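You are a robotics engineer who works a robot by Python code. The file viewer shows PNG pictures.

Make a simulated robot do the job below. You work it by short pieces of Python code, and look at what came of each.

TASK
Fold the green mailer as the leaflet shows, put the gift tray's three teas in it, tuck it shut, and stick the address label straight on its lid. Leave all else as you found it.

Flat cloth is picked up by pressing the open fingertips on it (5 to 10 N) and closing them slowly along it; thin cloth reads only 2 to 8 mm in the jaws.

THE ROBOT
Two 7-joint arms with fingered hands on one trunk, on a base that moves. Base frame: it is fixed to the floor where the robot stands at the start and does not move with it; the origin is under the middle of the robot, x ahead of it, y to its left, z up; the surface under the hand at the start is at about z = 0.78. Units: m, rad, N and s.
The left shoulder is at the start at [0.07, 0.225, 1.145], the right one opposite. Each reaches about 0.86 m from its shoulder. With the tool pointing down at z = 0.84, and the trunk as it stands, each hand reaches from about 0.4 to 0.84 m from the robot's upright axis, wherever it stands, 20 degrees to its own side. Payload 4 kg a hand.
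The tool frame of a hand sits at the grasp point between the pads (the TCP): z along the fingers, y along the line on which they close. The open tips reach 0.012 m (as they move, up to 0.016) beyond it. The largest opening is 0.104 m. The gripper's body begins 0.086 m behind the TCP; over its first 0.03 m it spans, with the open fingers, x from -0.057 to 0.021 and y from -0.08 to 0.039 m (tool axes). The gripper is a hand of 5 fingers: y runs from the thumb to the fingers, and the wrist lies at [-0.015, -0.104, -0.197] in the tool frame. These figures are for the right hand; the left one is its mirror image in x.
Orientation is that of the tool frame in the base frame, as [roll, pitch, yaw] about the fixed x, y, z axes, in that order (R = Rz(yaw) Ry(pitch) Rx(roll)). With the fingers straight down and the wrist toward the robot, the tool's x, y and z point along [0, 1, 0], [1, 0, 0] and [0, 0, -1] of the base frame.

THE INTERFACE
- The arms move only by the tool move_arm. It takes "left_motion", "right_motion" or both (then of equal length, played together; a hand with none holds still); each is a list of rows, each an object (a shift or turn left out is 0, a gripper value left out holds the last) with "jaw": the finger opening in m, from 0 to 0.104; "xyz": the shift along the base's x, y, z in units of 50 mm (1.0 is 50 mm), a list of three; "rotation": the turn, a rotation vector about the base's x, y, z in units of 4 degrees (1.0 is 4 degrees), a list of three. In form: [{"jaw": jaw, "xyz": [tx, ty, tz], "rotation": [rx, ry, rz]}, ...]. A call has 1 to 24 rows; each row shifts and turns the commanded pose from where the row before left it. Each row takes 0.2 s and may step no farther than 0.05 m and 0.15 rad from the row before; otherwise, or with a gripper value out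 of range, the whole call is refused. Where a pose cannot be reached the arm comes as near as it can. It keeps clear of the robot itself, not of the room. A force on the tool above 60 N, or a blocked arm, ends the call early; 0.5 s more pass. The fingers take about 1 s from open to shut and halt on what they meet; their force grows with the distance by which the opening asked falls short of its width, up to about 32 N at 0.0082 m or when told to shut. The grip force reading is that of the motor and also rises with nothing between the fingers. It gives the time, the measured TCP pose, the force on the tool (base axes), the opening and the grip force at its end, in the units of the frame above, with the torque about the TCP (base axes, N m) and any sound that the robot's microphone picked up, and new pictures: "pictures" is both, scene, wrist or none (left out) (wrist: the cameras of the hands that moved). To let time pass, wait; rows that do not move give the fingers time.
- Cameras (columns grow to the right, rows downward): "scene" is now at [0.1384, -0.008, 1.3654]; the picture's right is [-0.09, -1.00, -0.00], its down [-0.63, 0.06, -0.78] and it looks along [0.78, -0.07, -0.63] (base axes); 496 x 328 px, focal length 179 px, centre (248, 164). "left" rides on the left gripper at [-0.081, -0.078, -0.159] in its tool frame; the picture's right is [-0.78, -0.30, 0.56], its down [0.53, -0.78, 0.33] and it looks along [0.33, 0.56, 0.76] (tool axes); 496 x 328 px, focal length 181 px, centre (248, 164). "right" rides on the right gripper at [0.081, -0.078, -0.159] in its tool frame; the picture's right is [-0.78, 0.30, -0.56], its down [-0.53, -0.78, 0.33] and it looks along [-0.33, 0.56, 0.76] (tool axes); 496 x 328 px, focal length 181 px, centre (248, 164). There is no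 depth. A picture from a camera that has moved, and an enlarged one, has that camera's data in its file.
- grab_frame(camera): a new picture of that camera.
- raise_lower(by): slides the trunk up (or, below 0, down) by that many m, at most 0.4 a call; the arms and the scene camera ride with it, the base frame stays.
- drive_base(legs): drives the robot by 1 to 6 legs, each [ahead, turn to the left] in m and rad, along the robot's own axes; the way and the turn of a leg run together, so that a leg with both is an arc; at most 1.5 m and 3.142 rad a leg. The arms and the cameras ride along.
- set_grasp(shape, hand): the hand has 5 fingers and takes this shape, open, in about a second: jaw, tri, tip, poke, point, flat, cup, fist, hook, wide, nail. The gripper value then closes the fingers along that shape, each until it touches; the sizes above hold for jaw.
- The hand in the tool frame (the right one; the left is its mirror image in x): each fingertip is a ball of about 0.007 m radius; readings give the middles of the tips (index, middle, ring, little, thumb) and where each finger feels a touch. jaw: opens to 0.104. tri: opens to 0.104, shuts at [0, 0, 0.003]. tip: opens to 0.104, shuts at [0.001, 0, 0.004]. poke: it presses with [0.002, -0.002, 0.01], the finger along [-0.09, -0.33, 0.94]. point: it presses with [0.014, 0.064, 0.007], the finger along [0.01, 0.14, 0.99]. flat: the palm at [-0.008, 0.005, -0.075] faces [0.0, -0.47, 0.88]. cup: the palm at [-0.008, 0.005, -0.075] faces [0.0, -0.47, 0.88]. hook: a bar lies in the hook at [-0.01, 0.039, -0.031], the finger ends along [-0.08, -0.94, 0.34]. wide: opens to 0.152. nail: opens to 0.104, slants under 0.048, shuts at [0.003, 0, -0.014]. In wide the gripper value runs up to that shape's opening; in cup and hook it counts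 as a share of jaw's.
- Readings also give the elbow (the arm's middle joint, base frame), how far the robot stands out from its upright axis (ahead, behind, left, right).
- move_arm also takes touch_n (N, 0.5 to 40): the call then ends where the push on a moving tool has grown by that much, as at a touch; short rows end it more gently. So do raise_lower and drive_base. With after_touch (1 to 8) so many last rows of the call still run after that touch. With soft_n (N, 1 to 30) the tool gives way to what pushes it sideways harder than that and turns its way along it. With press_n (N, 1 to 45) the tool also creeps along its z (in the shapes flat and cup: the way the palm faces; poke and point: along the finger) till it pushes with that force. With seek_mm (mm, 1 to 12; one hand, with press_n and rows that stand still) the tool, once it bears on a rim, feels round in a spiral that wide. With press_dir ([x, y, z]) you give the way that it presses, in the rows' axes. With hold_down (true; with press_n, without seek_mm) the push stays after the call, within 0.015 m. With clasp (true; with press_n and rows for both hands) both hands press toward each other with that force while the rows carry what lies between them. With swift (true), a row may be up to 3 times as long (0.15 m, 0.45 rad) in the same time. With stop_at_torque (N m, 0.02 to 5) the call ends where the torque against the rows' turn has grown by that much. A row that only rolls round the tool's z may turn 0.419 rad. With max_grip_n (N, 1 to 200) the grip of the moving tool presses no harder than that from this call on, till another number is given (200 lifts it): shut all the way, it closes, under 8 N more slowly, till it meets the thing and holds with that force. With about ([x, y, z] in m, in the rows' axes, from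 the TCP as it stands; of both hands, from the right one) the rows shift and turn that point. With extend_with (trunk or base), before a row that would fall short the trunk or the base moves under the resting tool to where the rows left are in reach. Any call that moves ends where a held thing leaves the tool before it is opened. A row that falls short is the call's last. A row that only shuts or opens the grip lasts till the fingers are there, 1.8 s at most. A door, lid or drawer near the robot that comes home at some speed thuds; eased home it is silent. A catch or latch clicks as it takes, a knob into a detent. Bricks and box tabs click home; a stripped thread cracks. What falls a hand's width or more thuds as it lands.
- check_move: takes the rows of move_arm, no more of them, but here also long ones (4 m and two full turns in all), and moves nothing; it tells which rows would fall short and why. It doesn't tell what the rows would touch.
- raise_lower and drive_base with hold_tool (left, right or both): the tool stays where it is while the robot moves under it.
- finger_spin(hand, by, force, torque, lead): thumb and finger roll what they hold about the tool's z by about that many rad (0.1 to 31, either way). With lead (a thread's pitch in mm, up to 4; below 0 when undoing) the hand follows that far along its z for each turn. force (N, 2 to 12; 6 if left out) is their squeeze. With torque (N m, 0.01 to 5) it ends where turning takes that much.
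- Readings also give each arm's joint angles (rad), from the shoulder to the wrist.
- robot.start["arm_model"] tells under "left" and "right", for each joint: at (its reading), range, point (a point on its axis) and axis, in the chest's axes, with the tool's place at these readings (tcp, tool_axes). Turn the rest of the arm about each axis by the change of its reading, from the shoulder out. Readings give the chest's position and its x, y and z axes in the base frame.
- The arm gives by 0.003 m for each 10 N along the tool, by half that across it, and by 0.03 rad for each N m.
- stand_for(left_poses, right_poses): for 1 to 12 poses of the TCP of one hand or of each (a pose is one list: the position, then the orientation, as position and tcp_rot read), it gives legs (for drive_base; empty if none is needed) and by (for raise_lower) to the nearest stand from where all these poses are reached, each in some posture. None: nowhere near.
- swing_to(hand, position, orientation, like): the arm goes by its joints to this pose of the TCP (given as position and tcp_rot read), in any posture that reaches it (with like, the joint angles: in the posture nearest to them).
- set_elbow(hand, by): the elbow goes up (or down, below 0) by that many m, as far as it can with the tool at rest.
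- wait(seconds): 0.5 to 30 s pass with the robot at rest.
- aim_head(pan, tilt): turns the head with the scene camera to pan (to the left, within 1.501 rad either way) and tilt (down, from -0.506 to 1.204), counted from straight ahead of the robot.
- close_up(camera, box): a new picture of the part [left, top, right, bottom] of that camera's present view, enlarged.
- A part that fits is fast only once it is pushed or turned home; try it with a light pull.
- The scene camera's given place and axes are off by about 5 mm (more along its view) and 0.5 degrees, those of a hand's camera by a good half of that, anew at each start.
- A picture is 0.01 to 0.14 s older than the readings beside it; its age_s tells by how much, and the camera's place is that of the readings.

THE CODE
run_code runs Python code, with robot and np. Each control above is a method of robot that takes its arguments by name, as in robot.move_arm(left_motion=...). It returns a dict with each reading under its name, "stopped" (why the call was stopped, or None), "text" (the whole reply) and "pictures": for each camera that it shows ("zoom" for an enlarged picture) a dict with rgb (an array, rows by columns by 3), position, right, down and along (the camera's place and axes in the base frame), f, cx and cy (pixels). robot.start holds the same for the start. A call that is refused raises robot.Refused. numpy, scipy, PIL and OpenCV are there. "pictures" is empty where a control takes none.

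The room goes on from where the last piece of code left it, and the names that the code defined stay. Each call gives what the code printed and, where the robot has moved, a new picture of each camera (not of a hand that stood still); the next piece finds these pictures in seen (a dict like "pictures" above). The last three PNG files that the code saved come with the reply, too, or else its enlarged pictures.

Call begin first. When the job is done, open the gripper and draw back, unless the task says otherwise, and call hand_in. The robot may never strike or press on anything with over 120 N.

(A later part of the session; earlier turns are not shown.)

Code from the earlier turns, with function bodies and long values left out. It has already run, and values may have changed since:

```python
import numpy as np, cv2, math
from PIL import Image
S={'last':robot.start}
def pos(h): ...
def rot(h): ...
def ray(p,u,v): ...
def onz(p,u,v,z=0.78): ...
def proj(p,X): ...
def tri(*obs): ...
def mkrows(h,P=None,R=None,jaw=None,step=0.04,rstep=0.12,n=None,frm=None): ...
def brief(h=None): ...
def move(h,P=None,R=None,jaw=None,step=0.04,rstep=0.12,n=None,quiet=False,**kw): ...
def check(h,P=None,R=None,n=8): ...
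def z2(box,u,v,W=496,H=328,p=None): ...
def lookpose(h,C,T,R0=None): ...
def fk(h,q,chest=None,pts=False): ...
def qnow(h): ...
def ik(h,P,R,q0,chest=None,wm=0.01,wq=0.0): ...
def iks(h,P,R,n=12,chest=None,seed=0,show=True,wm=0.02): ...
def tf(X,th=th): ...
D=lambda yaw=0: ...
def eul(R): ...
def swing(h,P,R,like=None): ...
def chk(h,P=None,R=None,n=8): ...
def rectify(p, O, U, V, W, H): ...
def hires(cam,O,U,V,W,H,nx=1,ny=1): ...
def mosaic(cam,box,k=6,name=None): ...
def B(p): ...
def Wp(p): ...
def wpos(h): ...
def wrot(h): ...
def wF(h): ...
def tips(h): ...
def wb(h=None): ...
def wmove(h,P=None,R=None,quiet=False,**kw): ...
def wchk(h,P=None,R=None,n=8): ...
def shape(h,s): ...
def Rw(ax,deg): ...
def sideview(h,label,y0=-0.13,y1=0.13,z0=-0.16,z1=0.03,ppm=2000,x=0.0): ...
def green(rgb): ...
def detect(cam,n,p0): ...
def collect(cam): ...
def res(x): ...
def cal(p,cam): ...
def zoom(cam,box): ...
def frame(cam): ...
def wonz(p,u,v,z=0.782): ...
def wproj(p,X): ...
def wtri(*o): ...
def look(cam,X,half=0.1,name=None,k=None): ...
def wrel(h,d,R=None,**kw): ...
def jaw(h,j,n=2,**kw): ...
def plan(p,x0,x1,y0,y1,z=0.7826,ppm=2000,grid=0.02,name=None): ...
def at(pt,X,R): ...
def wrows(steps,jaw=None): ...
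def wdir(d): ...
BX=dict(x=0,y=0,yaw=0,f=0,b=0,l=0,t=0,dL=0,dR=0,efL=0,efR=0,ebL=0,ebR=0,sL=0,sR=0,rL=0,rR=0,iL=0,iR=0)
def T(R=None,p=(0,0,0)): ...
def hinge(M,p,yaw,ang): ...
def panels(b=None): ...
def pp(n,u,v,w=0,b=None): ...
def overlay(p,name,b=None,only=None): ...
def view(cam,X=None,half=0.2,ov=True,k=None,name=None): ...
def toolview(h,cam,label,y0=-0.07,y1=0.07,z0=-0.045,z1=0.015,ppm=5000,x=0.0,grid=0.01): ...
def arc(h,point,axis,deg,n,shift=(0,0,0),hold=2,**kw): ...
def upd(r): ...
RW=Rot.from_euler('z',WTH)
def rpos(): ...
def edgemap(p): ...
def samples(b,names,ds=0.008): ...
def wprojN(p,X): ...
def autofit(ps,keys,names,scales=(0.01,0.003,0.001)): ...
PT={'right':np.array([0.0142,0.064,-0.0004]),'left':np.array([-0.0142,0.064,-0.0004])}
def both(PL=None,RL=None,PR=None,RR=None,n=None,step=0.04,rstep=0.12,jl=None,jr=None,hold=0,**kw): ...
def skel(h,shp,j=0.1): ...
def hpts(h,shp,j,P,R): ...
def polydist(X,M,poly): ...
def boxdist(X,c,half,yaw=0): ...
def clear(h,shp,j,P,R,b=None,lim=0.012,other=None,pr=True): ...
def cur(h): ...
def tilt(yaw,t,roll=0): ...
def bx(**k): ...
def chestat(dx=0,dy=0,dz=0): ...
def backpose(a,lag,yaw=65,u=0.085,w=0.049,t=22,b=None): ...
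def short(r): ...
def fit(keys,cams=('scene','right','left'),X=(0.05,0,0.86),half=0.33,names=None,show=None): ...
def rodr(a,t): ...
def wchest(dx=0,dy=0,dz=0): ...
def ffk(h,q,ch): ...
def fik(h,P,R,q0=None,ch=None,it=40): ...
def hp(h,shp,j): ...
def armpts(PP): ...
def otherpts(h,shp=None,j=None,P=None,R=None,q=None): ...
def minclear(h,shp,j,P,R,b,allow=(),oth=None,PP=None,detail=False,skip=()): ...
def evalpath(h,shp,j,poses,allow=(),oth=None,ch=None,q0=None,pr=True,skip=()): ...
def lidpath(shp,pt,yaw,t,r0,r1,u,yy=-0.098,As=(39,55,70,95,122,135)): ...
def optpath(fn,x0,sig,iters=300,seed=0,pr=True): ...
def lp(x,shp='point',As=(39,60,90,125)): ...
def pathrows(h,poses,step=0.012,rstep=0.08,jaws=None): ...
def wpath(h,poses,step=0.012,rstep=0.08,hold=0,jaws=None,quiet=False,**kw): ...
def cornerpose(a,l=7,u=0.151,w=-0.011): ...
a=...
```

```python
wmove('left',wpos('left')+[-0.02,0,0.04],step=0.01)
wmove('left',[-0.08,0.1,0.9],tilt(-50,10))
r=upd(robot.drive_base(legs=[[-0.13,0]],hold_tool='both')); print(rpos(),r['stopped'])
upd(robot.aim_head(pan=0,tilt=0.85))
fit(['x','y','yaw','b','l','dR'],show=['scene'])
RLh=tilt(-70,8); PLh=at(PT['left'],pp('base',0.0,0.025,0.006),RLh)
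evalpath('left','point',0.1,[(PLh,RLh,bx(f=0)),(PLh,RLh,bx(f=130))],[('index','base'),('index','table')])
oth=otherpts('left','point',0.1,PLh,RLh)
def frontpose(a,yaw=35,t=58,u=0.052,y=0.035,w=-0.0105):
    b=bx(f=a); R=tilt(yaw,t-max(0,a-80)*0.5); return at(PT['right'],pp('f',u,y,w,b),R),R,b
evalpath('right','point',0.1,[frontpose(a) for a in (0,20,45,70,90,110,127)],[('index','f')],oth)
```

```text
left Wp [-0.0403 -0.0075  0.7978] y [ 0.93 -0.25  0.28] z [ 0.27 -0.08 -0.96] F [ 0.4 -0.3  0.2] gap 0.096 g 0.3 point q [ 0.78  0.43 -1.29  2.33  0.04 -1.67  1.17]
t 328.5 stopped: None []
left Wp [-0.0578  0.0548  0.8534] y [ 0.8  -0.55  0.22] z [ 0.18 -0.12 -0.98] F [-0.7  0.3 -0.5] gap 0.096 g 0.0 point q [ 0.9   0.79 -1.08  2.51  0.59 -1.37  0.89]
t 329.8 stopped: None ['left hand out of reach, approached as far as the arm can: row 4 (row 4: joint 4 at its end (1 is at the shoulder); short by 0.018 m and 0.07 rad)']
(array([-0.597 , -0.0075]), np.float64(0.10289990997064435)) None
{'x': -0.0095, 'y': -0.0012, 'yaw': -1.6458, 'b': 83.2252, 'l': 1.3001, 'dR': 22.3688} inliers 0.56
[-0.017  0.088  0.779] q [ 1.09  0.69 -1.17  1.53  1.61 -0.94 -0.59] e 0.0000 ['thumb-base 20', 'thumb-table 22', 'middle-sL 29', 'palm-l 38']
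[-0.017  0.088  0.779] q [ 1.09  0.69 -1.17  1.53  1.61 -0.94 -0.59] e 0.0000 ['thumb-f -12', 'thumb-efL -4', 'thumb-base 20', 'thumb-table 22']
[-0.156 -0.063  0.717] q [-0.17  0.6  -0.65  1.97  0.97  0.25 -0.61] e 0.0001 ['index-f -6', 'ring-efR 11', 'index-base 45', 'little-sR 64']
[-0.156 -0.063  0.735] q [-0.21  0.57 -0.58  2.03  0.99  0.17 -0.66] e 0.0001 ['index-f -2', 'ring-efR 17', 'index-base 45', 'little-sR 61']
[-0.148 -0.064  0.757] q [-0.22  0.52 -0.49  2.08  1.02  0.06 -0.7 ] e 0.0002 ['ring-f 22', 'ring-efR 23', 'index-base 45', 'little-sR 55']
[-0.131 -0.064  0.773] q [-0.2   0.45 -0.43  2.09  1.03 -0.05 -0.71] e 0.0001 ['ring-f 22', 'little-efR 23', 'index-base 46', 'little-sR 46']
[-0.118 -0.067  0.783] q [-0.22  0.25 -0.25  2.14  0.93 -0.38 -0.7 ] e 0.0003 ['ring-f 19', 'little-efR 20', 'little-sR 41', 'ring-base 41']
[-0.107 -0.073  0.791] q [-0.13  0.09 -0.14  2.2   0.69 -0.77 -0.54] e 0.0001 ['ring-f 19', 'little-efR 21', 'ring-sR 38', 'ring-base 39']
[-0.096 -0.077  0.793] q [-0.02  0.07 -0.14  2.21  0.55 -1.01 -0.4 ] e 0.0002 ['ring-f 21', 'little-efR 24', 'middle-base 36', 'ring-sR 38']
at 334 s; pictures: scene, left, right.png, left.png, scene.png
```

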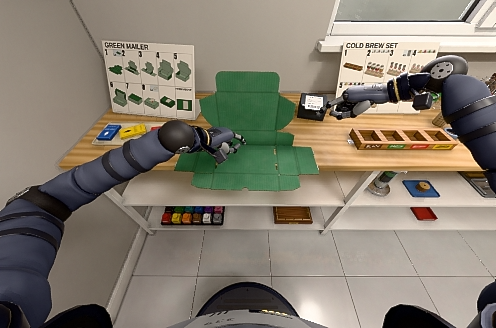

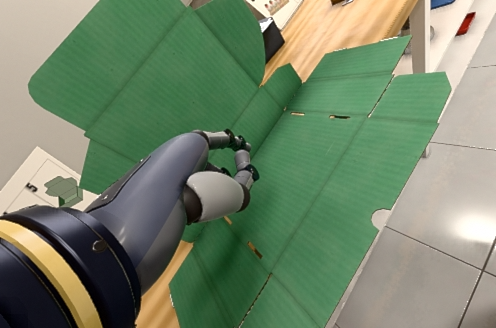

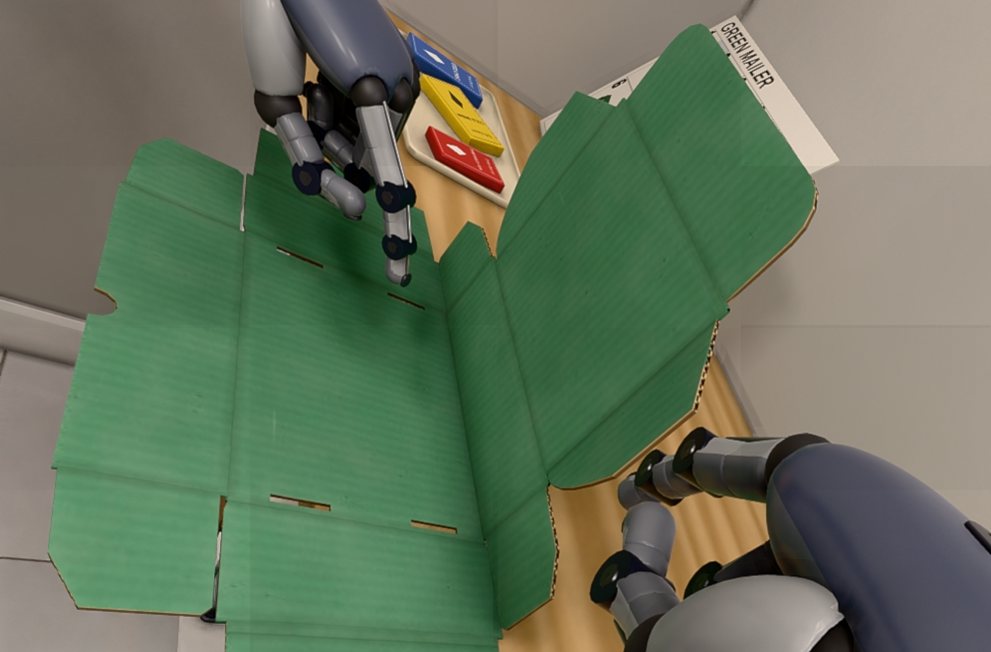

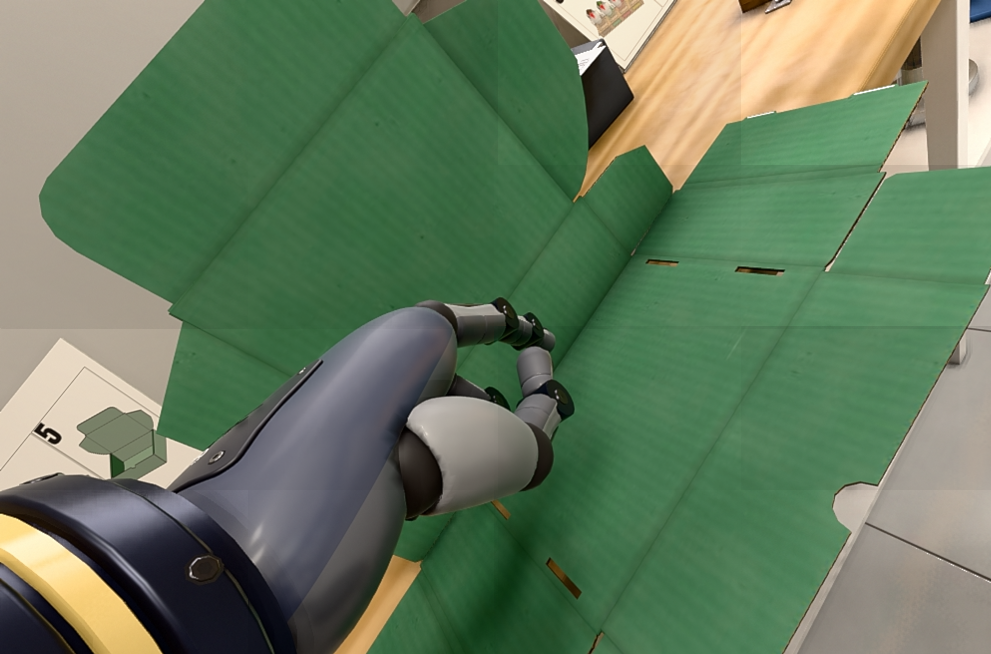

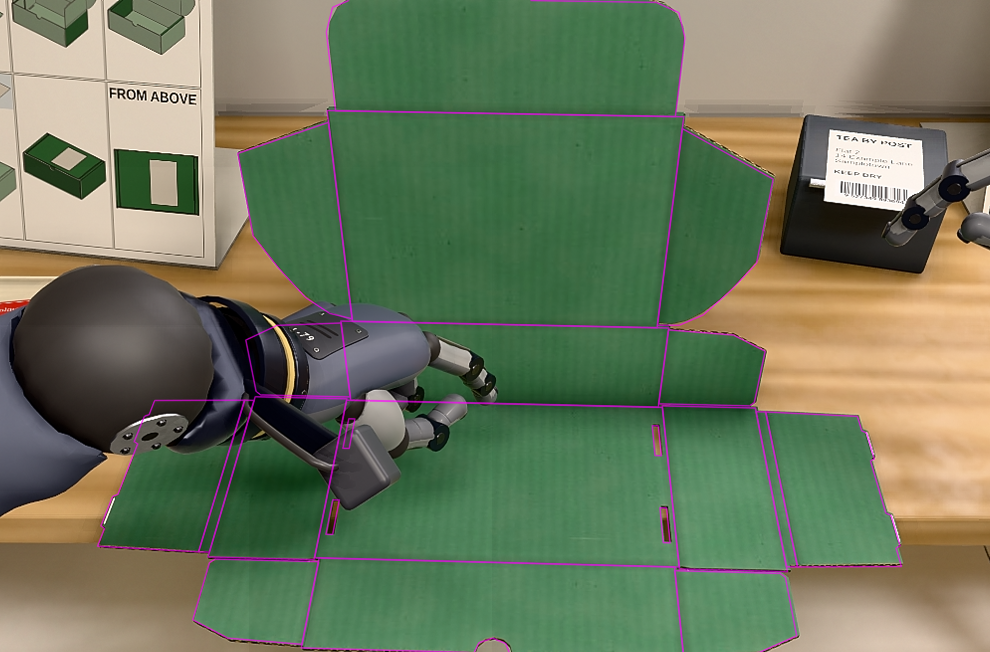

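```python
RLh=tilt(-76,5); PLh=at(PT['left'],pp('base',0.015,0.012,0.006),RLh)
evalpath('left','point',0.1,[(PLh+[0,0,0.04],RLh,bx(f=0)),(PLh,RLh,bx(f=0)),(PLh,RLh,bx(f=128))],[('index','base'),('index','table')])
oth=otherpts('left','point',0.1,PLh,RLh)
def frontpose(a,yaw=30,t=38,u=0.056,y=0.04,w=None):
    w=-0.0105-0.008*max(0,1-a/40) if w is None else w
    b=bx(f=a); R=tilt(yaw,t-max(0,a-80)*0.3); return at(PT['right'],pp('f',u,y,w,b),R),R,b
P0,R0_,_=frontpose(0,w=-0.024)
app=[([-0.16,-0.26,0.90],tilt(40,25),bx()),(P0+[-0.05,-0.03,0.05],R0_,bx()),(P0+[-0.035,-0.02,0],R0_,bx()),(P0,R0_,bx())]
evalpath('right','point',0.1,app+[frontpose(a) for a in (0,20,45,70,90,110,127)],[('index','f')],oth)
```

```text
[0.004 0.076 0.822] q [ 1.2   0.57 -1.15  1.38  1.67 -1.12 -0.69] e 0.0000 ['palm-l 18', 'little-b 27', 'palm-dL 27', 'little-ebL 38']
[0.004 0.076 0.782] q [ 1.14  0.56 -1.16  1.35  1.65 -1.07 -0.74] e 0.0000 ['palm-l 15', 'little-b 17', 'thumb-base 22', 'thumb-table 24']
[0.004 0.076 0.782] q [ 1.14  0.56 -1.16  1.35  1.65 -1.07 -0.74] e 0.0000 ['thumb-f 12', 'palm-l 15', 'little-b 17', 'thumb-base 22']
[-0.16 -0.26  0.9 ] q [ 0.47  1.75 -0.68  2.34  1.63 -0.23 -0.09] e 0.0005 ['index-efR 142', 'index-iR 143', 'index-rR 145', 'index-sR 145']
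[-0.227 -0.105  0.768] q [ 0.23  1.09 -1.21  2.48 -0.76 -0.8   1.45] e 0.0023 ['index-efR 55', 'middle-f 62', 'index-base 100', 'index-sR 108']
[-0.212 -0.095  0.718] q [ 0.2   0.99 -1.22  2.31 -0.86 -0.74  1.52] e 0.0002 ['ring-f 42', 'ring-efR 44', 'index-base 85', 'index-sR 99']
[-0.177 -0.075  0.718] q [ 0.31  0.9  -1.22  2.24 -0.72 -0.73  1.43] e 0.0001 ['index-f -2', 'little-efR 13', 'index-base 53', 'ring-sR 73']
[-0.177 -0.075  0.724] q [ 0.31  0.9  -1.22  2.25 -0.7  -0.74  1.42] e 0.0003 ['index-f -5', 'little-efR 10', 'index-base 51', 'ring-sR 72']
[-0.179 -0.075  0.748] q [ 0.34  0.92 -1.21  2.32 -0.62 -0.78  1.35] e 0.0003 ['index-f -3', 'little-efR 15', 'index-base 50', 'ring-sR 74']
[-0.168 -0.075  0.774] q [ 0.41  0.93 -1.19  2.37 -0.49 -0.81  1.29] e 0.0006 ['index-f -0', 'little-efR 18', 'index-base 49', 'ring-sR 72']
[-0.15  -0.076  0.791] q [ 0.48  0.93 -1.17  2.36 -0.38 -0.81  1.24] e 0.0005 ['ring-f 22', 'ring-efR 24', 'index-base 49', 'ring-sR 68']
[-0.133 -0.077  0.801] q [ 0.59  0.92 -1.17  2.35 -0.19 -0.84  1.17] e 0.0004 ['ring-f 25', 'ring-efR 26', 'index-base 50', 'ring-sR 65']
[-0.117 -0.08   0.807] q [ 0.74  0.9  -1.19  2.32  0.07 -0.91  1.07] e 0.0002 ['ring-f 27', 'ring-efR 29', 'index-base 49', 'index-table 58']
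[-0.103 -0.081  0.807] q [ 0.84  0.88 -1.21  2.27  0.25 -0.95  0.99] e 0.0001 ['middle-f 30', 'ring-efR 31', 'index-base 44', 'index-table 48']
at 334 s; pictures: none, as the robot has not moved
```

```python
def holddown(h,X,R,n=20,pt=None,above=0.035):
    pt=PT[h] if pt is None else pt; P=at(pt,X,R)
    wmove(h,P+[0,0,above],R,quiet=True); wmove(h,P+[0,0,0.003],R,step=0.01,quiet=True)
    upd(robot.move_arm(**{h+'_motion':[{}]*8},press_n=n,press_dir=[0,0,-1],hold_down=True)); print(h,'hold',tips(h)[0],wF(h),S.get(h+'_touch'))
holddown('left',pp('base',0.013,0.012,0.006),RLh,24)
P0,R0_,_=frontpose(0,w=-0.027)
app=[([-0.13,-0.24,0.90],tilt(25,5),bx()),(P0+[-0.03,-0.03,0.09],tilt(25,20),bx()),(P0+[-0.035,-0.02,0.02],R0_,bx()),(P0+[-0.03,-0.018,0],R0_,bx()),(P0,R0_,bx())]
evalpath('right','point',0.1,app,[('index','f')],otherpts('left'))
r=robot.check_move(right_motion=pathrows('right',app,0.08,0.3)); print(r['text'].split('\n')[0])
if r['text'].startswith('every'): wpath('right',app,step=0.025,rstep=0.1)
fit(['x','y','yaw','b'],cams=('scene','left'),X=(-0.05,0,0.8),half=0.28)
```

```text
left hold [0.0057 0.0094 0.7873] [-1.2513  6.9595 22.    ] [[-0.013, 0.0663, 0.0025], None, None, None, None]
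[-0.13 -0.24  0.9 ] q [ 1.04  1.27 -0.9   2.28  1.18 -1.15  0.56] e 0.0002 ['index-iR 117', 'index-rR 117', 'index-sR 118', 'index-efR 119']
[-0.207 -0.105  0.805] q [ 0.63  0.97 -1.17  2.48  0.1  -1.22  1.09] e 0.0506 ['index-efR 56', 'middle-f 63', 'index-base 78', 'index-sR 89']
[-0.212 -0.095  0.735] q [ 0.19  1.   -1.18  2.35 -0.79 -0.74  1.46] e 0.0005 ['ring-f 39', 'ring-efR 41', 'index-base 83', 'index-sR 97']
[-0.207 -0.093  0.715] q [ 0.18  0.97 -1.18  2.28 -0.84 -0.71  1.5 ] e 0.0002 ['ring-f 38', 'ring-efR 40', 'index-base 81', 'index-sR 96']
[-0.177 -0.075  0.715] q [ 0.27  0.89 -1.18  2.22 -0.72 -0.71  1.42] e 0.0001 ['ring-f 11', 'ring-efR 15', 'index-base 54', 'ring-sR 73']
right hand would fall short: row 5, 6, 7, 8 (row 5: joint 4 at its end (1 is at the shoulder); short by 0.02 m and 0.035 rad; another posture of the arm reaches the last pose; with extend_with the robot looks for a place from which the rows are in reach)
{'x': -0.0089, 'y': -0.0033, 'yaw': -1.4776, 'b': 82.4942} inliers 0.47
at 339 s; pictures: scene, left, scene.png, left.png
```

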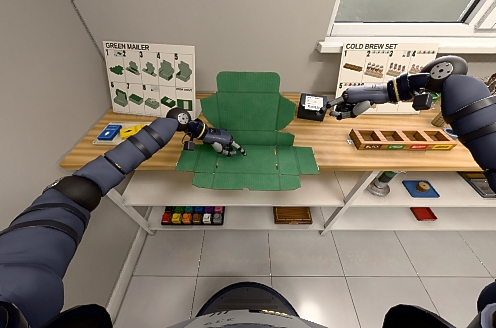

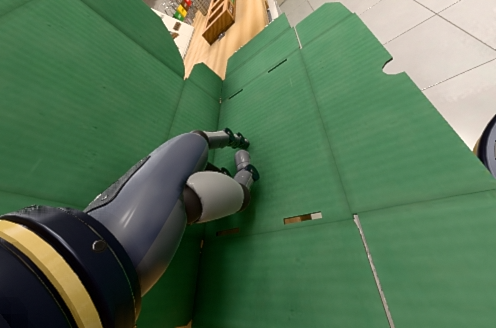

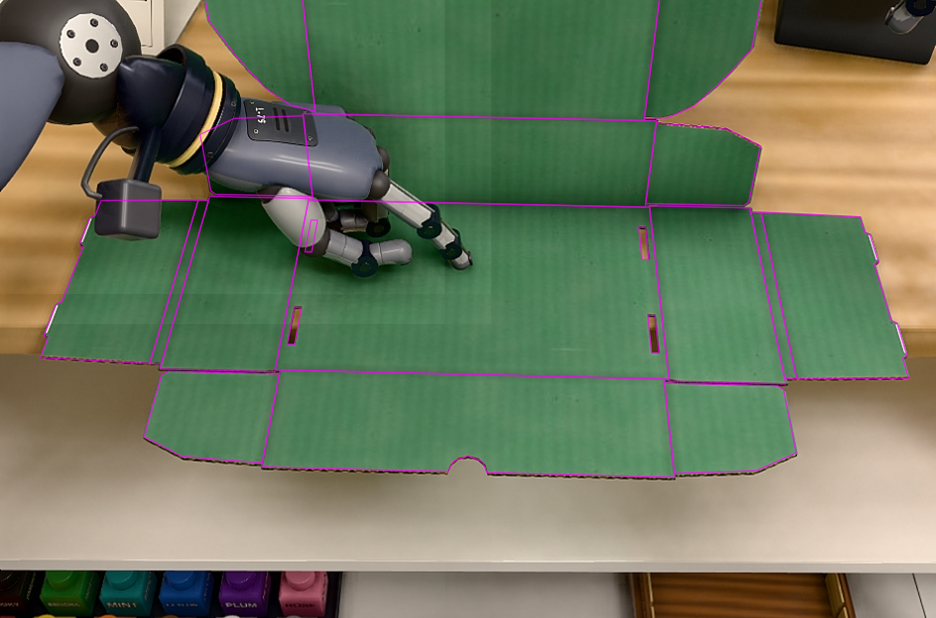

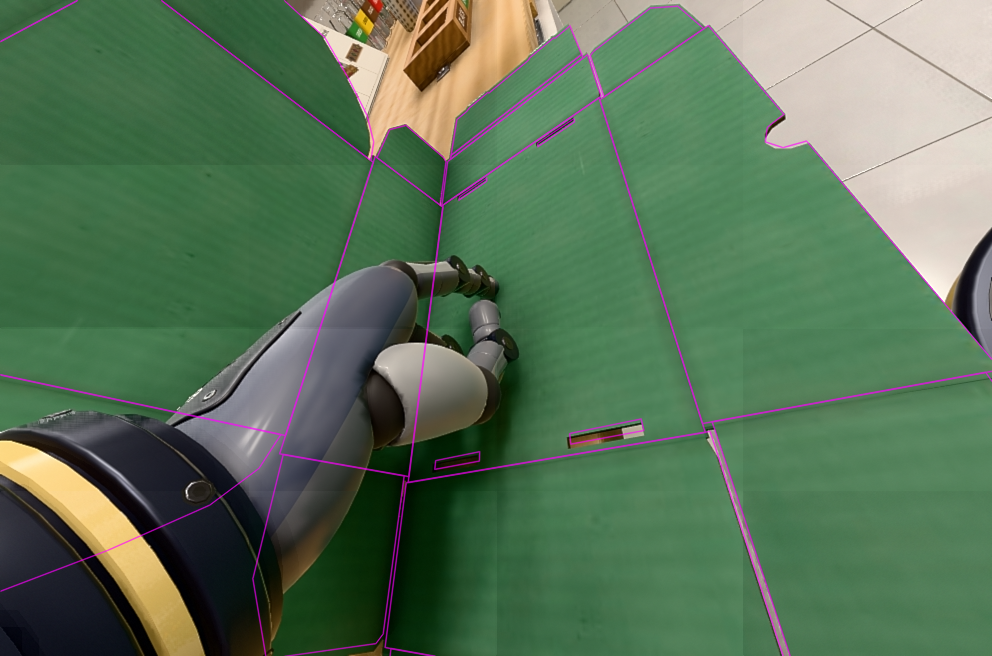

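```python
r=upd(robot.move_arm(left_motion=[{}]*5,press_n=3,press_dir=[0,0,-1]))
r=upd(robot.raise_lower(by=0.09,hold_tool='both'))
upd(robot.move_arm(left_motion=[{}]*8,press_n=24,press_dir=[0,0,-1],hold_down=True)); print(tips('left')[0],wF('left'))
fit(['x','y','yaw','b'],cams=('scene','left'),X=(-0.05,0,0.8),half=0.28,show=[])
P0,R0_,_=frontpose(0,w=-0.027)
app=[([-0.13,-0.24,0.90],tilt(30,5),bx()),(P0+[-0.025,-0.04,0.08],tilt(35,22),bx()),(P0+[-0.035,-0.02,0.02],R0_,bx()),(P0+[-0.03,-0.018,0],R0_,bx()),(P0,R0_,bx())]
r=robot.check_move(right_motion=pathrows('right',app,0.08,0.3)); print(r['text'].split('\n')[0])
if r['text'].startswith('every'): wpath('right',app,step=0.025,rstep=0.1)
fit([],cams=('scene','right'),X=(-0.05,0,0.8),half=0.28)
```

```text
[0.0035 0.0105 0.7883] [-2.5507  5.4757 23.8   ]
{'x': -0.0098, 'y': -0.0025, 'yaw': -1.5281, 'b': 82.5549} inliers 0.45
every row is in reach
right P [-0.1775 -0.0768  0.715 ] F [-0.4  0.3 -0.4] touch None q [-0.2   0.56 -0.67  1.93 -0.81 -0.25  1.16]
at 349 s; pictures: scene, right, left.png, scene.png, right.png
```

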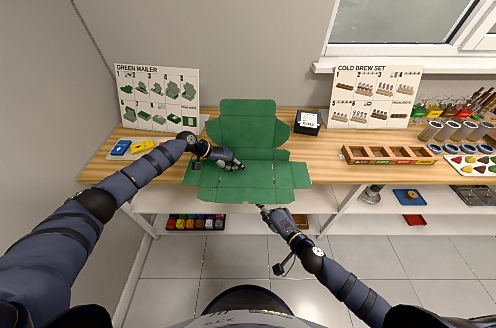

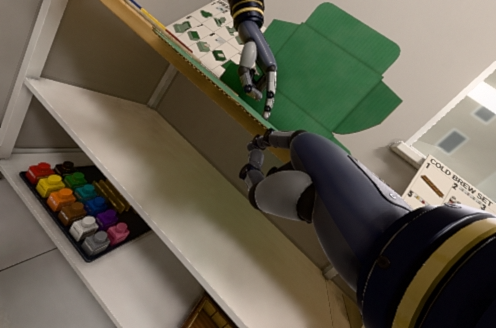

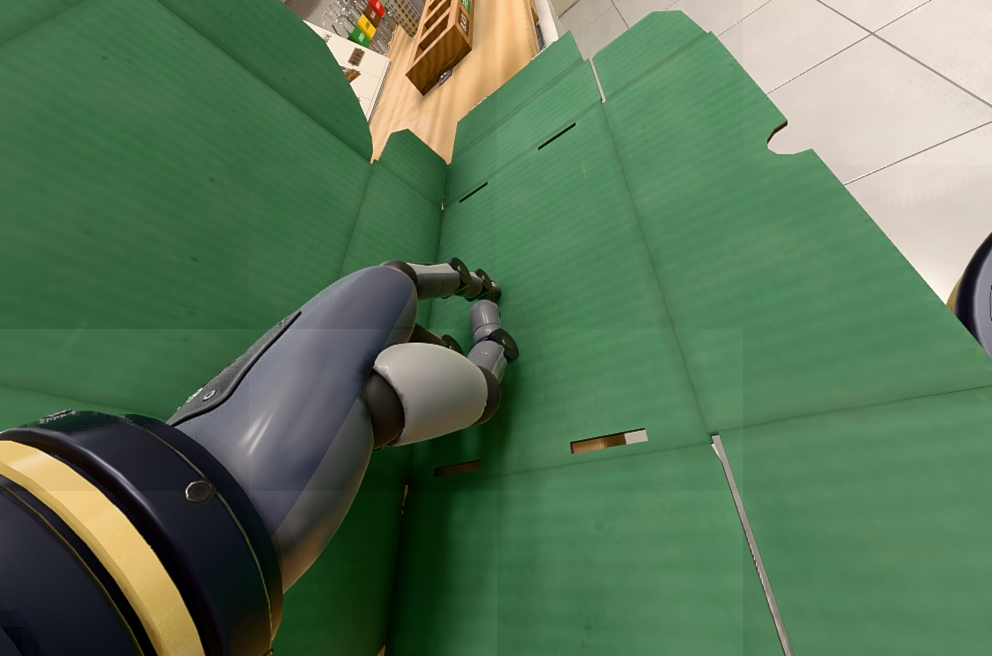

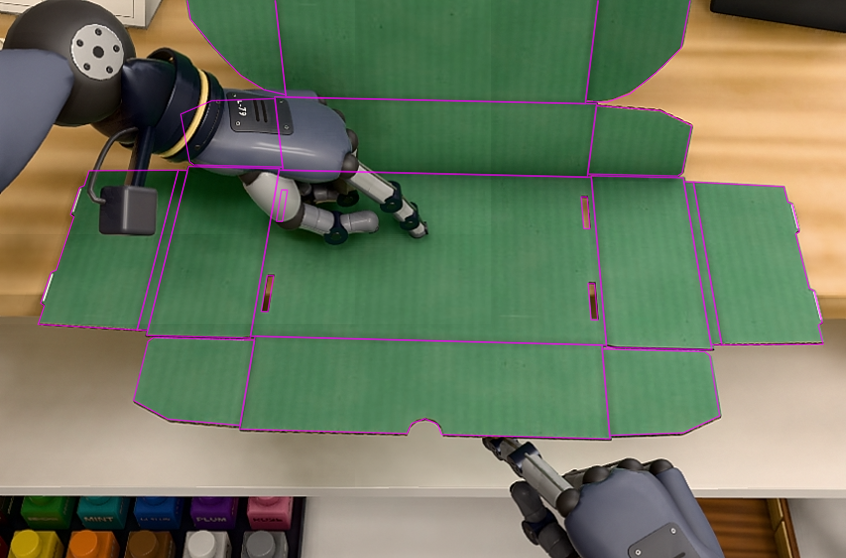

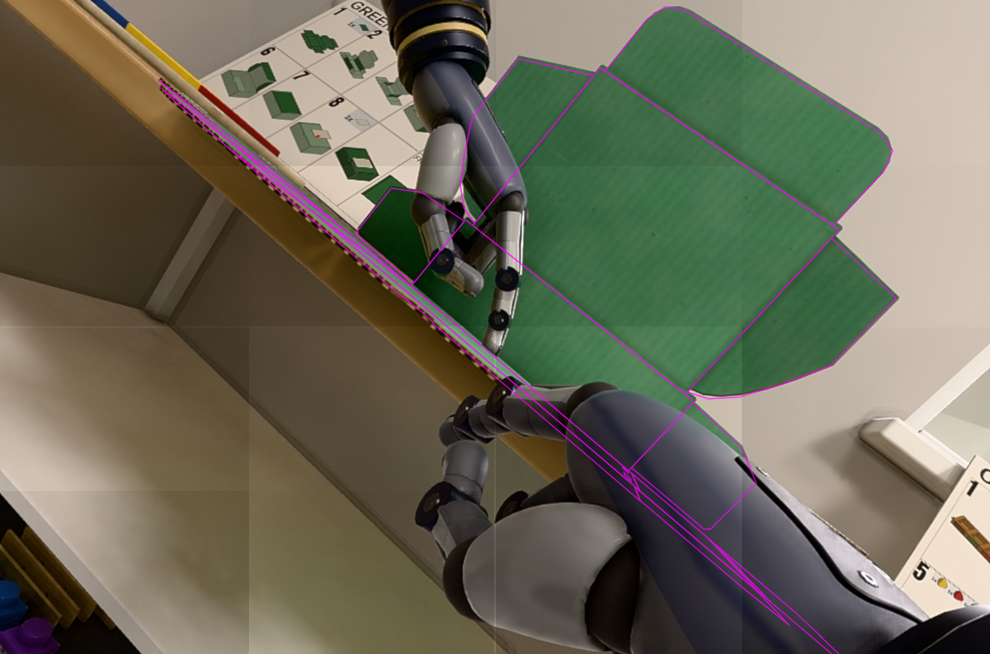

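```python
wpath('right',[frontpose(a,u=0.053) for a in (0,10,20,30,45)],step=0.005,hold=3); print(wF('left'))
wpath('right',[frontpose(a,u=0.053) for a in (55,65,75,85,95)],step=0.005,hold=3); print(wF('left'))
BX['f']=92
fit(['x','y','yaw','f'],X=(-0.05,0,0.8),half=0.28)
```

```text
right P [-0.165  -0.0777  0.7722] F [-2.5  0.3 -4.5] touch [[0.0114, 0.0677, -0.018], None, None, None, None] q [-0.05  0.7  -0.8   2.1  -0.61 -0.46  1.1 ]
[-1.5121  2.9755 23.7   ]
right P [-0.1311 -0.0775  0.8004] F [-2.3  1.2 -0.3] touch [[0.0113, 0.073, 0.0033], None, None, None, None] q [ 0.2   0.77 -0.91  2.13 -0.3  -0.59  1.  ]
[ 0.2256  2.1815 22.3   ]
{'x': -0.009, 'y': -0.0028, 'yaw': -1.3145, 'f': 92.0495} inliers 0.35
at 356 s; pictures: scene, right, left, scene.png, right.png, left.png
```

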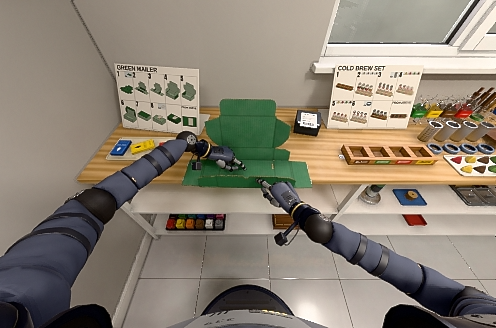

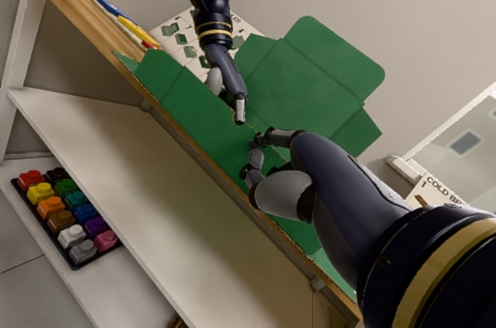

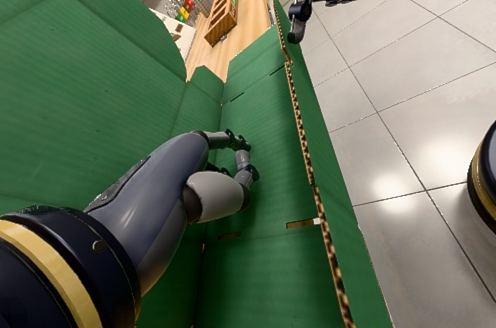

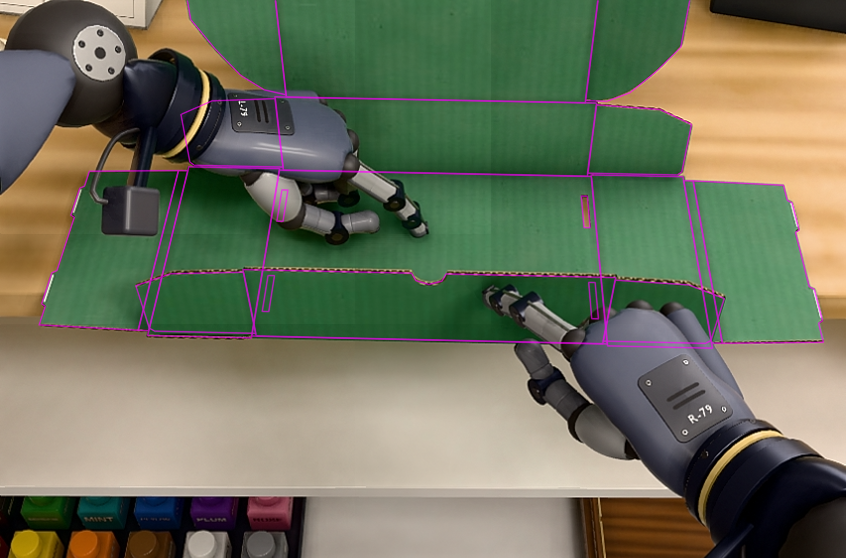

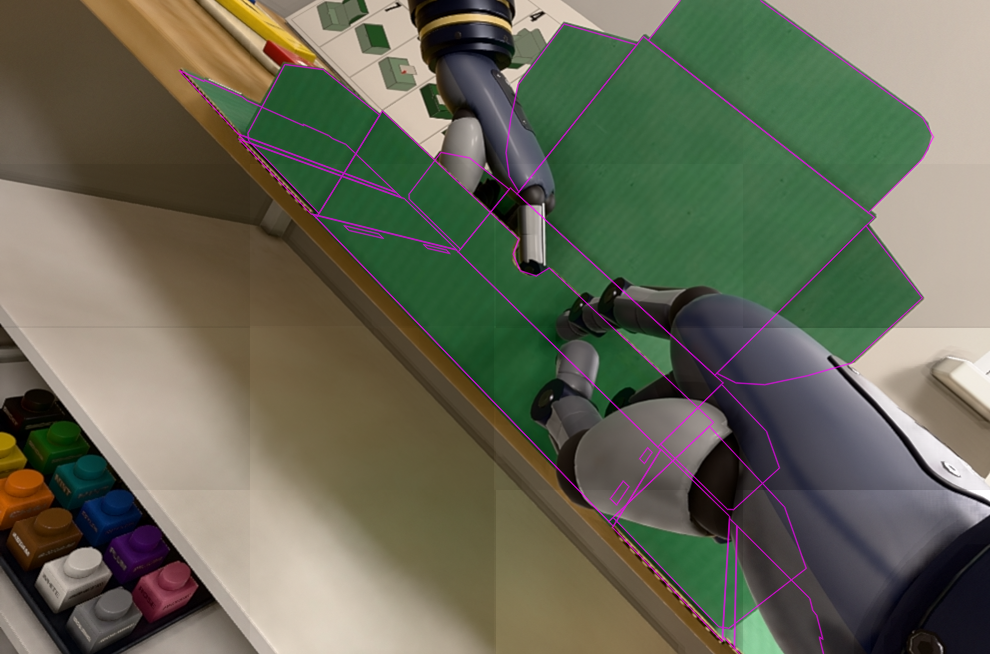

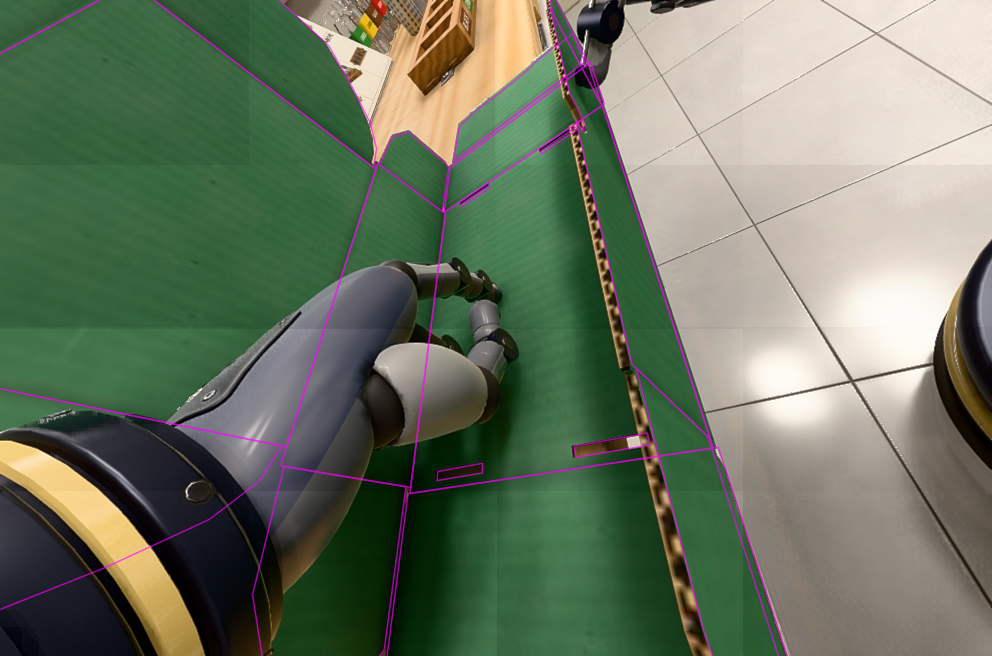

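```python
wpath('right',[frontpose(a,u=0.053) for a in (103,111,119,126)],step=0.005,hold=3); print(wF('left'))
BX['f']=123; fit(['f'],cams=('scene','right'),X=(-0.05,0,0.8),half=0.28,show=[])
wpath('right',[frontpose(a,u=0.053) for a in (110,95,80,70)],step=0.008,hold=2)
wmove('right',[-0.16,-0.15,0.86],tilt(35,20))
BX['f']=88; fit(['x','y','yaw','f','b'],X=(-0.02,0,0.8),half=0.28)
```

```text
right P [-0.1049 -0.0837  0.8063] F [-4.   1.5  0.1] touch [[0.0102, 0.0692, 0.006], None, None, None, None] q [ 0.46  0.79 -1.02  2.1   0.08 -0.76  0.85]
[ 0.4155  2.2444 22.9   ]
{'f': 122.5924} inliers 0.29
right P [-0.1442 -0.0802  0.7877] F [-0.1  0.5  0.5] touch None q [ 0.06  0.74 -0.84  2.11 -0.52 -0.51  1.09]
right Wp [-0.1631 -0.1504  0.8589] y [0.77 0.53 0.34] z [ 0.28  0.19 -0.94] F [-0.3  0.4 -0.6] gap 0.0 g 0.2 point q [ 0.53  1.16 -1.02  2.36  0.35 -0.71  0.82]
t 362.4 stopped: None ['left_touch: [[-0.0167, 0.0645, 0.0048], -, -, -, -]']
{'x': -0.0083, 'y': -0.0028, 'yaw': -1.2724, 'f': 84.8985, 'b': 82.5243} inliers 0.34
at 362 s; pictures: scene, right, scene.png, right.png, left.png
```

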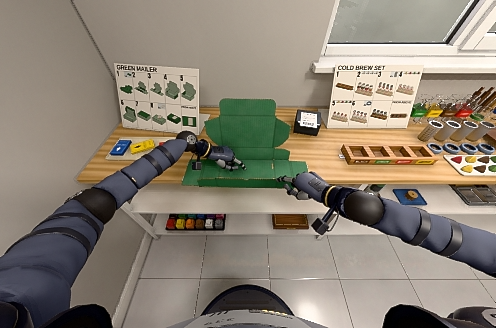

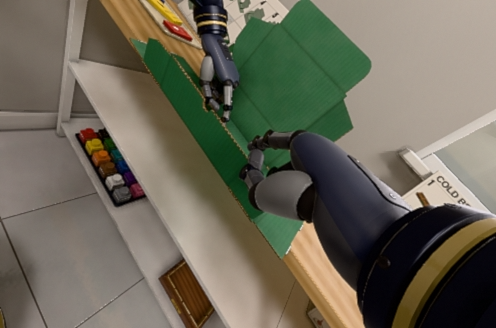

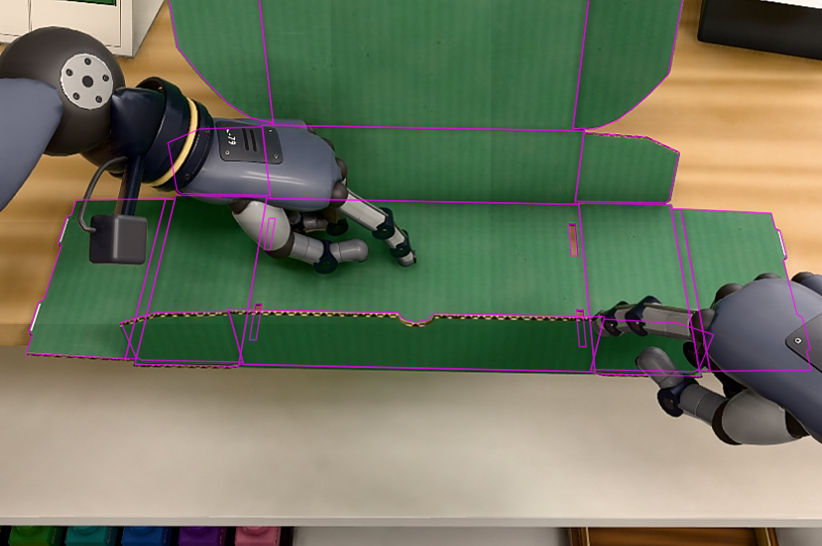

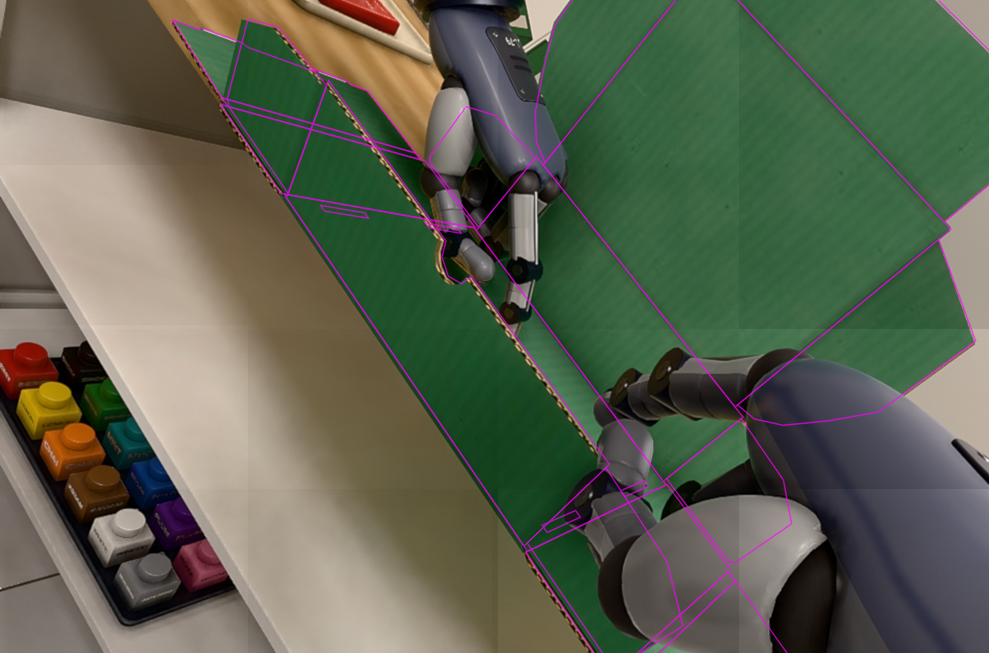

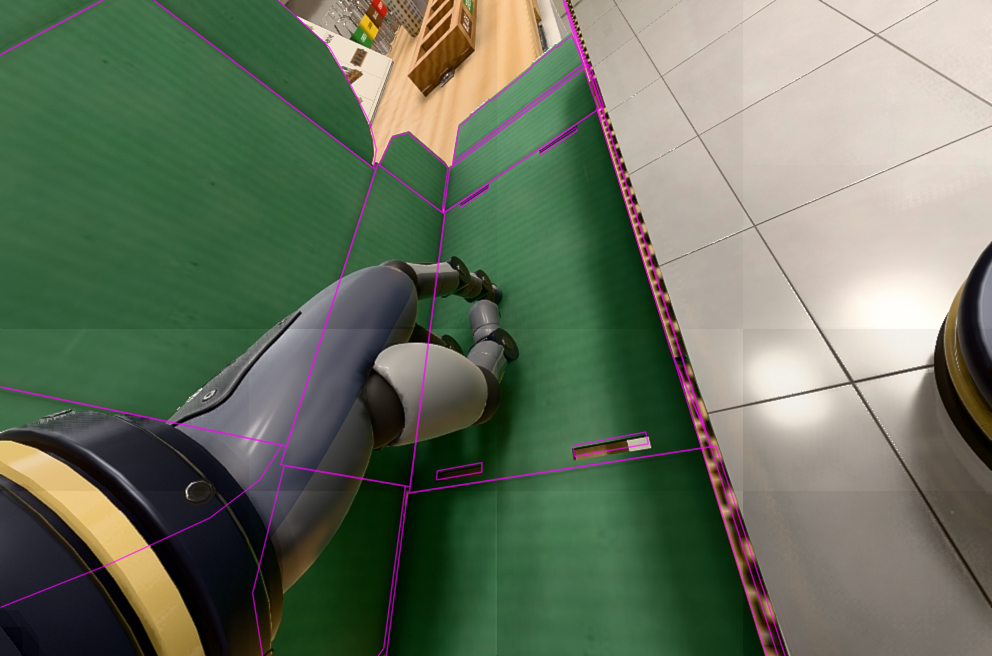

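```python
def earpose(h,ear,a,x,u=0.054,hgt=0.036,w=-0.0105):
    sg=1 if h=='right' else -1
    b=bx(**{ear:max(a,0)}); bb=bx(**{ear:a}); k=np.clip(a/120,0,1)
    v=hgt*{'ebL':-1,'ebR':1,'efL':1,'efR':-1}[ear]
    R=tilt(sg*(x[0]+(x[2]-x[0])*k),x[1]+(x[3]-x[1])*k,sg*x[4]); return at(PT[h],pp(ear,u,v,w,bb),R),R,b
oth=otherpts('left')
xf=[25,20,60,20,0]; xb=[100,25,75,25,0]
for ear,x in (('efR',xf),('ebR',xb)):
    if ear=='ebR': BX['efR']=85
    evalpath('right','point',0.1,[earpose('right',ear,a,x) for a in (-8,20,45,70,95,120)],[('index',ear)],oth); print()
BX['efR']=0
```

```text
[-0.155 -0.204  0.794] q [ 0.28  1.17 -0.94  2.23  0.01 -0.62  1.07] e 0.0001 ['index-sR 32', 'index-rR 38', 'middle-efR 40', 'index-iR 41']
[-0.125 -0.212  0.796] q [ 0.46  1.19 -1.04  2.11  0.25 -0.45  0.88] e 0.0000 ['index-sR 29', 'index-rR 33', 'index-iR 36', 'thumb-efR 38']
[-0.097 -0.209  0.798] q [ 0.73  1.17 -1.27  1.98  0.59 -0.31  0.57] e 0.0001 ['index-sR 31', 'index-table 35', 'thumb-efR 38', 'index-rR 39']
[-0.074 -0.196  0.8  ] q [ 1.09  1.12 -1.64  1.85  1.06 -0.17  0.16] e 0.0002 ['index-sR 33', 'index-table 35', 'thumb-efR 35', 'index-base 40']
[-0.059 -0.177  0.8  ] q [ 1.19  1.03 -1.72  1.74  1.89 -0.19 -0.68] e 0.0002 ['thumb-efR 28', 'index-sR 33', 'index-base 33', 'index-table 35']
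[-0.054 -0.156  0.8  ] q [ 1.07  0.97 -1.53  1.66  2.03 -0.36 -0.92] e 0.0001 ['thumb-efR 19', 'thumb-f 27', 'index-base 33', 'index-table 35']

[ 0.108 -0.224  0.788] q [ 1.18  0.33 -0.97  0.23  2.02 -1.53 -1.99] e 0.1061 ['thumb-ebR 22', 'index-table 28', 'flange-disp 28', 'index-sR 32']
[ 0.078 -0.228  0.791] q [ 1.16  0.33 -0.83  0.21  1.92 -1.56 -1.96] e 0.0456 ['thumb-ebR 24', 'index-sR 29', 'index-table 31', 'index-rR 33']
[ 0.051 -0.22   0.794] q [ 1.13  0.32 -0.75  0.2   1.88 -1.57 -1.92] e 0.0149 ['thumb-ebR 30', 'index-sR 32', 'index-table 34', 'middle-iR 36']
[ 0.03  -0.204  0.796] q [ 0.95  0.44 -0.68  0.61  1.89 -1.45 -1.68] e 0.0000 ['index-sR 34', 'thumb-ebR 36', 'index-table 36', 'middle-iR 38']
[ 0.018 -0.181  0.797] q [ 0.81  0.51 -0.64  0.92  1.86 -1.29 -1.49] e 0.0003 ['index-efR 26', 'palm-dR 32', 'index-sR 35', 'index-base 36']
[ 0.015 -0.158  0.797] q [ 0.74  0.53 -0.63  1.08  1.81 -1.14 -1.35] e 0.0001 ['palm-dR 17', 'thumb-efR 19', 'index-base 35', 'middle-ebR 37']
at 362 s; pictures: none, as the robot has not moved
```

```python
xf=[25,8,55,8,0]
P,R,_=earpose('right','efR',-12,xf)
app=[(P+[-0.015,0,0.07],R,bx()),(P,R,bx())]
evalpath('right','point',0.1,app+[earpose('right','efR',a,xf) for a in (45,95,122)],[('index','efR')],oth)
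wpath('right',app,step=0.02)
wpath('right',[earpose('right','efR',a,xf) for a in range(0,91,15)],step=0.007,hold=2)
wpath('right',[earpose('right','efR',a,xf) for a in (100,110,121)],step=0.005,hold=2)
BX['efR']=118; fit(['efR','f'],cams=('scene','left'),X=(-0.04,-0.1,0.8),half=0.15,show=['scene']); Image.open('scene.png').save('r0.png')
wpath('right',[earpose('right','efR',a,xf) for a in (105,90,75,62)],step=0.008)
wrel('right',[-0.01,-0.03,0.07])
BX['efR']=85; fit(['efR','f'],cams=('scene','right'),X=(-0.04,-0.1,0.8),half=0.15)
```

```text
[-0.177 -0.204  0.877] q [ 0.66  1.26 -0.99  2.42  0.63 -0.96  0.83] e 0.0012 ['index-f 63', 'thumb-efR 85', 'index-sR 103', 'index-rR 106']
[-0.162 -0.204  0.807] q [ 0.54  1.17 -1.06  2.27  0.44 -0.84  0.85] e 0.0003 ['index-sR 34', 'middle-efR 39', 'index-rR 40', 'index-iR 44']
[-0.101 -0.209  0.811] q [ 0.77  1.12 -1.16  2.01  0.87 -0.67  0.37] e 0.0000 ['index-sR 31', 'thumb-efR 34', 'index-table 35', 'index-rR 39']
[-0.065 -0.178  0.813] q [ 0.93  0.98 -1.25  1.82  1.24 -0.66 -0.07] e 0.0000 ['thumb-efR 24', 'index-sR 33', 'index-base 33', 'index-table 35']
[-0.061 -0.156  0.813] q [ 0.96  0.92 -1.27  1.76  1.35 -0.68 -0.24] e 0.0001 ['thumb-efR 14', 'thumb-f 22', 'index-base 33', 'index-table 35']
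right P [-0.1599 -0.202   0.8046] F [ 0.6  0.4 -0.6] touch None q [ 0.54  1.16 -1.07  2.26  0.42 -0.83  0.86]
right P [-0.0672 -0.1834  0.8151] F [-1.1  0.1  0.3] touch [[0.0189, 0.069, 0.0047], None, None, None, None] q [ 0.88  0.99 -1.19  1.84  1.2  -0.68 -0.05]
right P [-0.0601 -0.155   0.8127] F [-0.4 -0.4  0.1] touch [[0.017, 0.0681, 0.0051], None, None, None, None] q [ 0.93  0.91 -1.23  1.75  1.35 -0.7  -0.25]
{'efR': 100.6917, 'f': 84.4746} inliers 0.20
right P [-0.0864 -0.2028  0.8117] F [-0.8  0.5  0.5] touch None q [ 0.8   1.08 -1.17  1.94  1.   -0.65  0.2 ]
right Wp [-0.0964 -0.2327  0.8812] y [0.76 0.64 0.14] z [ 0.11  0.09 -0.99] F [-0.1  0.3 -0.2] gap 0.096 g 0.1 point q [ 0.9   1.22 -1.1   2.05  1.21 -0.74  0.12]
t 374.3 stopped: None ['left_touch: [[-0.0162, 0.0649, 0.0034], -, -, -, -]']
{'efR': 76.1792, 'f': 82.7158} inliers 0.21
at 374 s; pictures: scene, right, left, r0.png, scene.png, right.png
```

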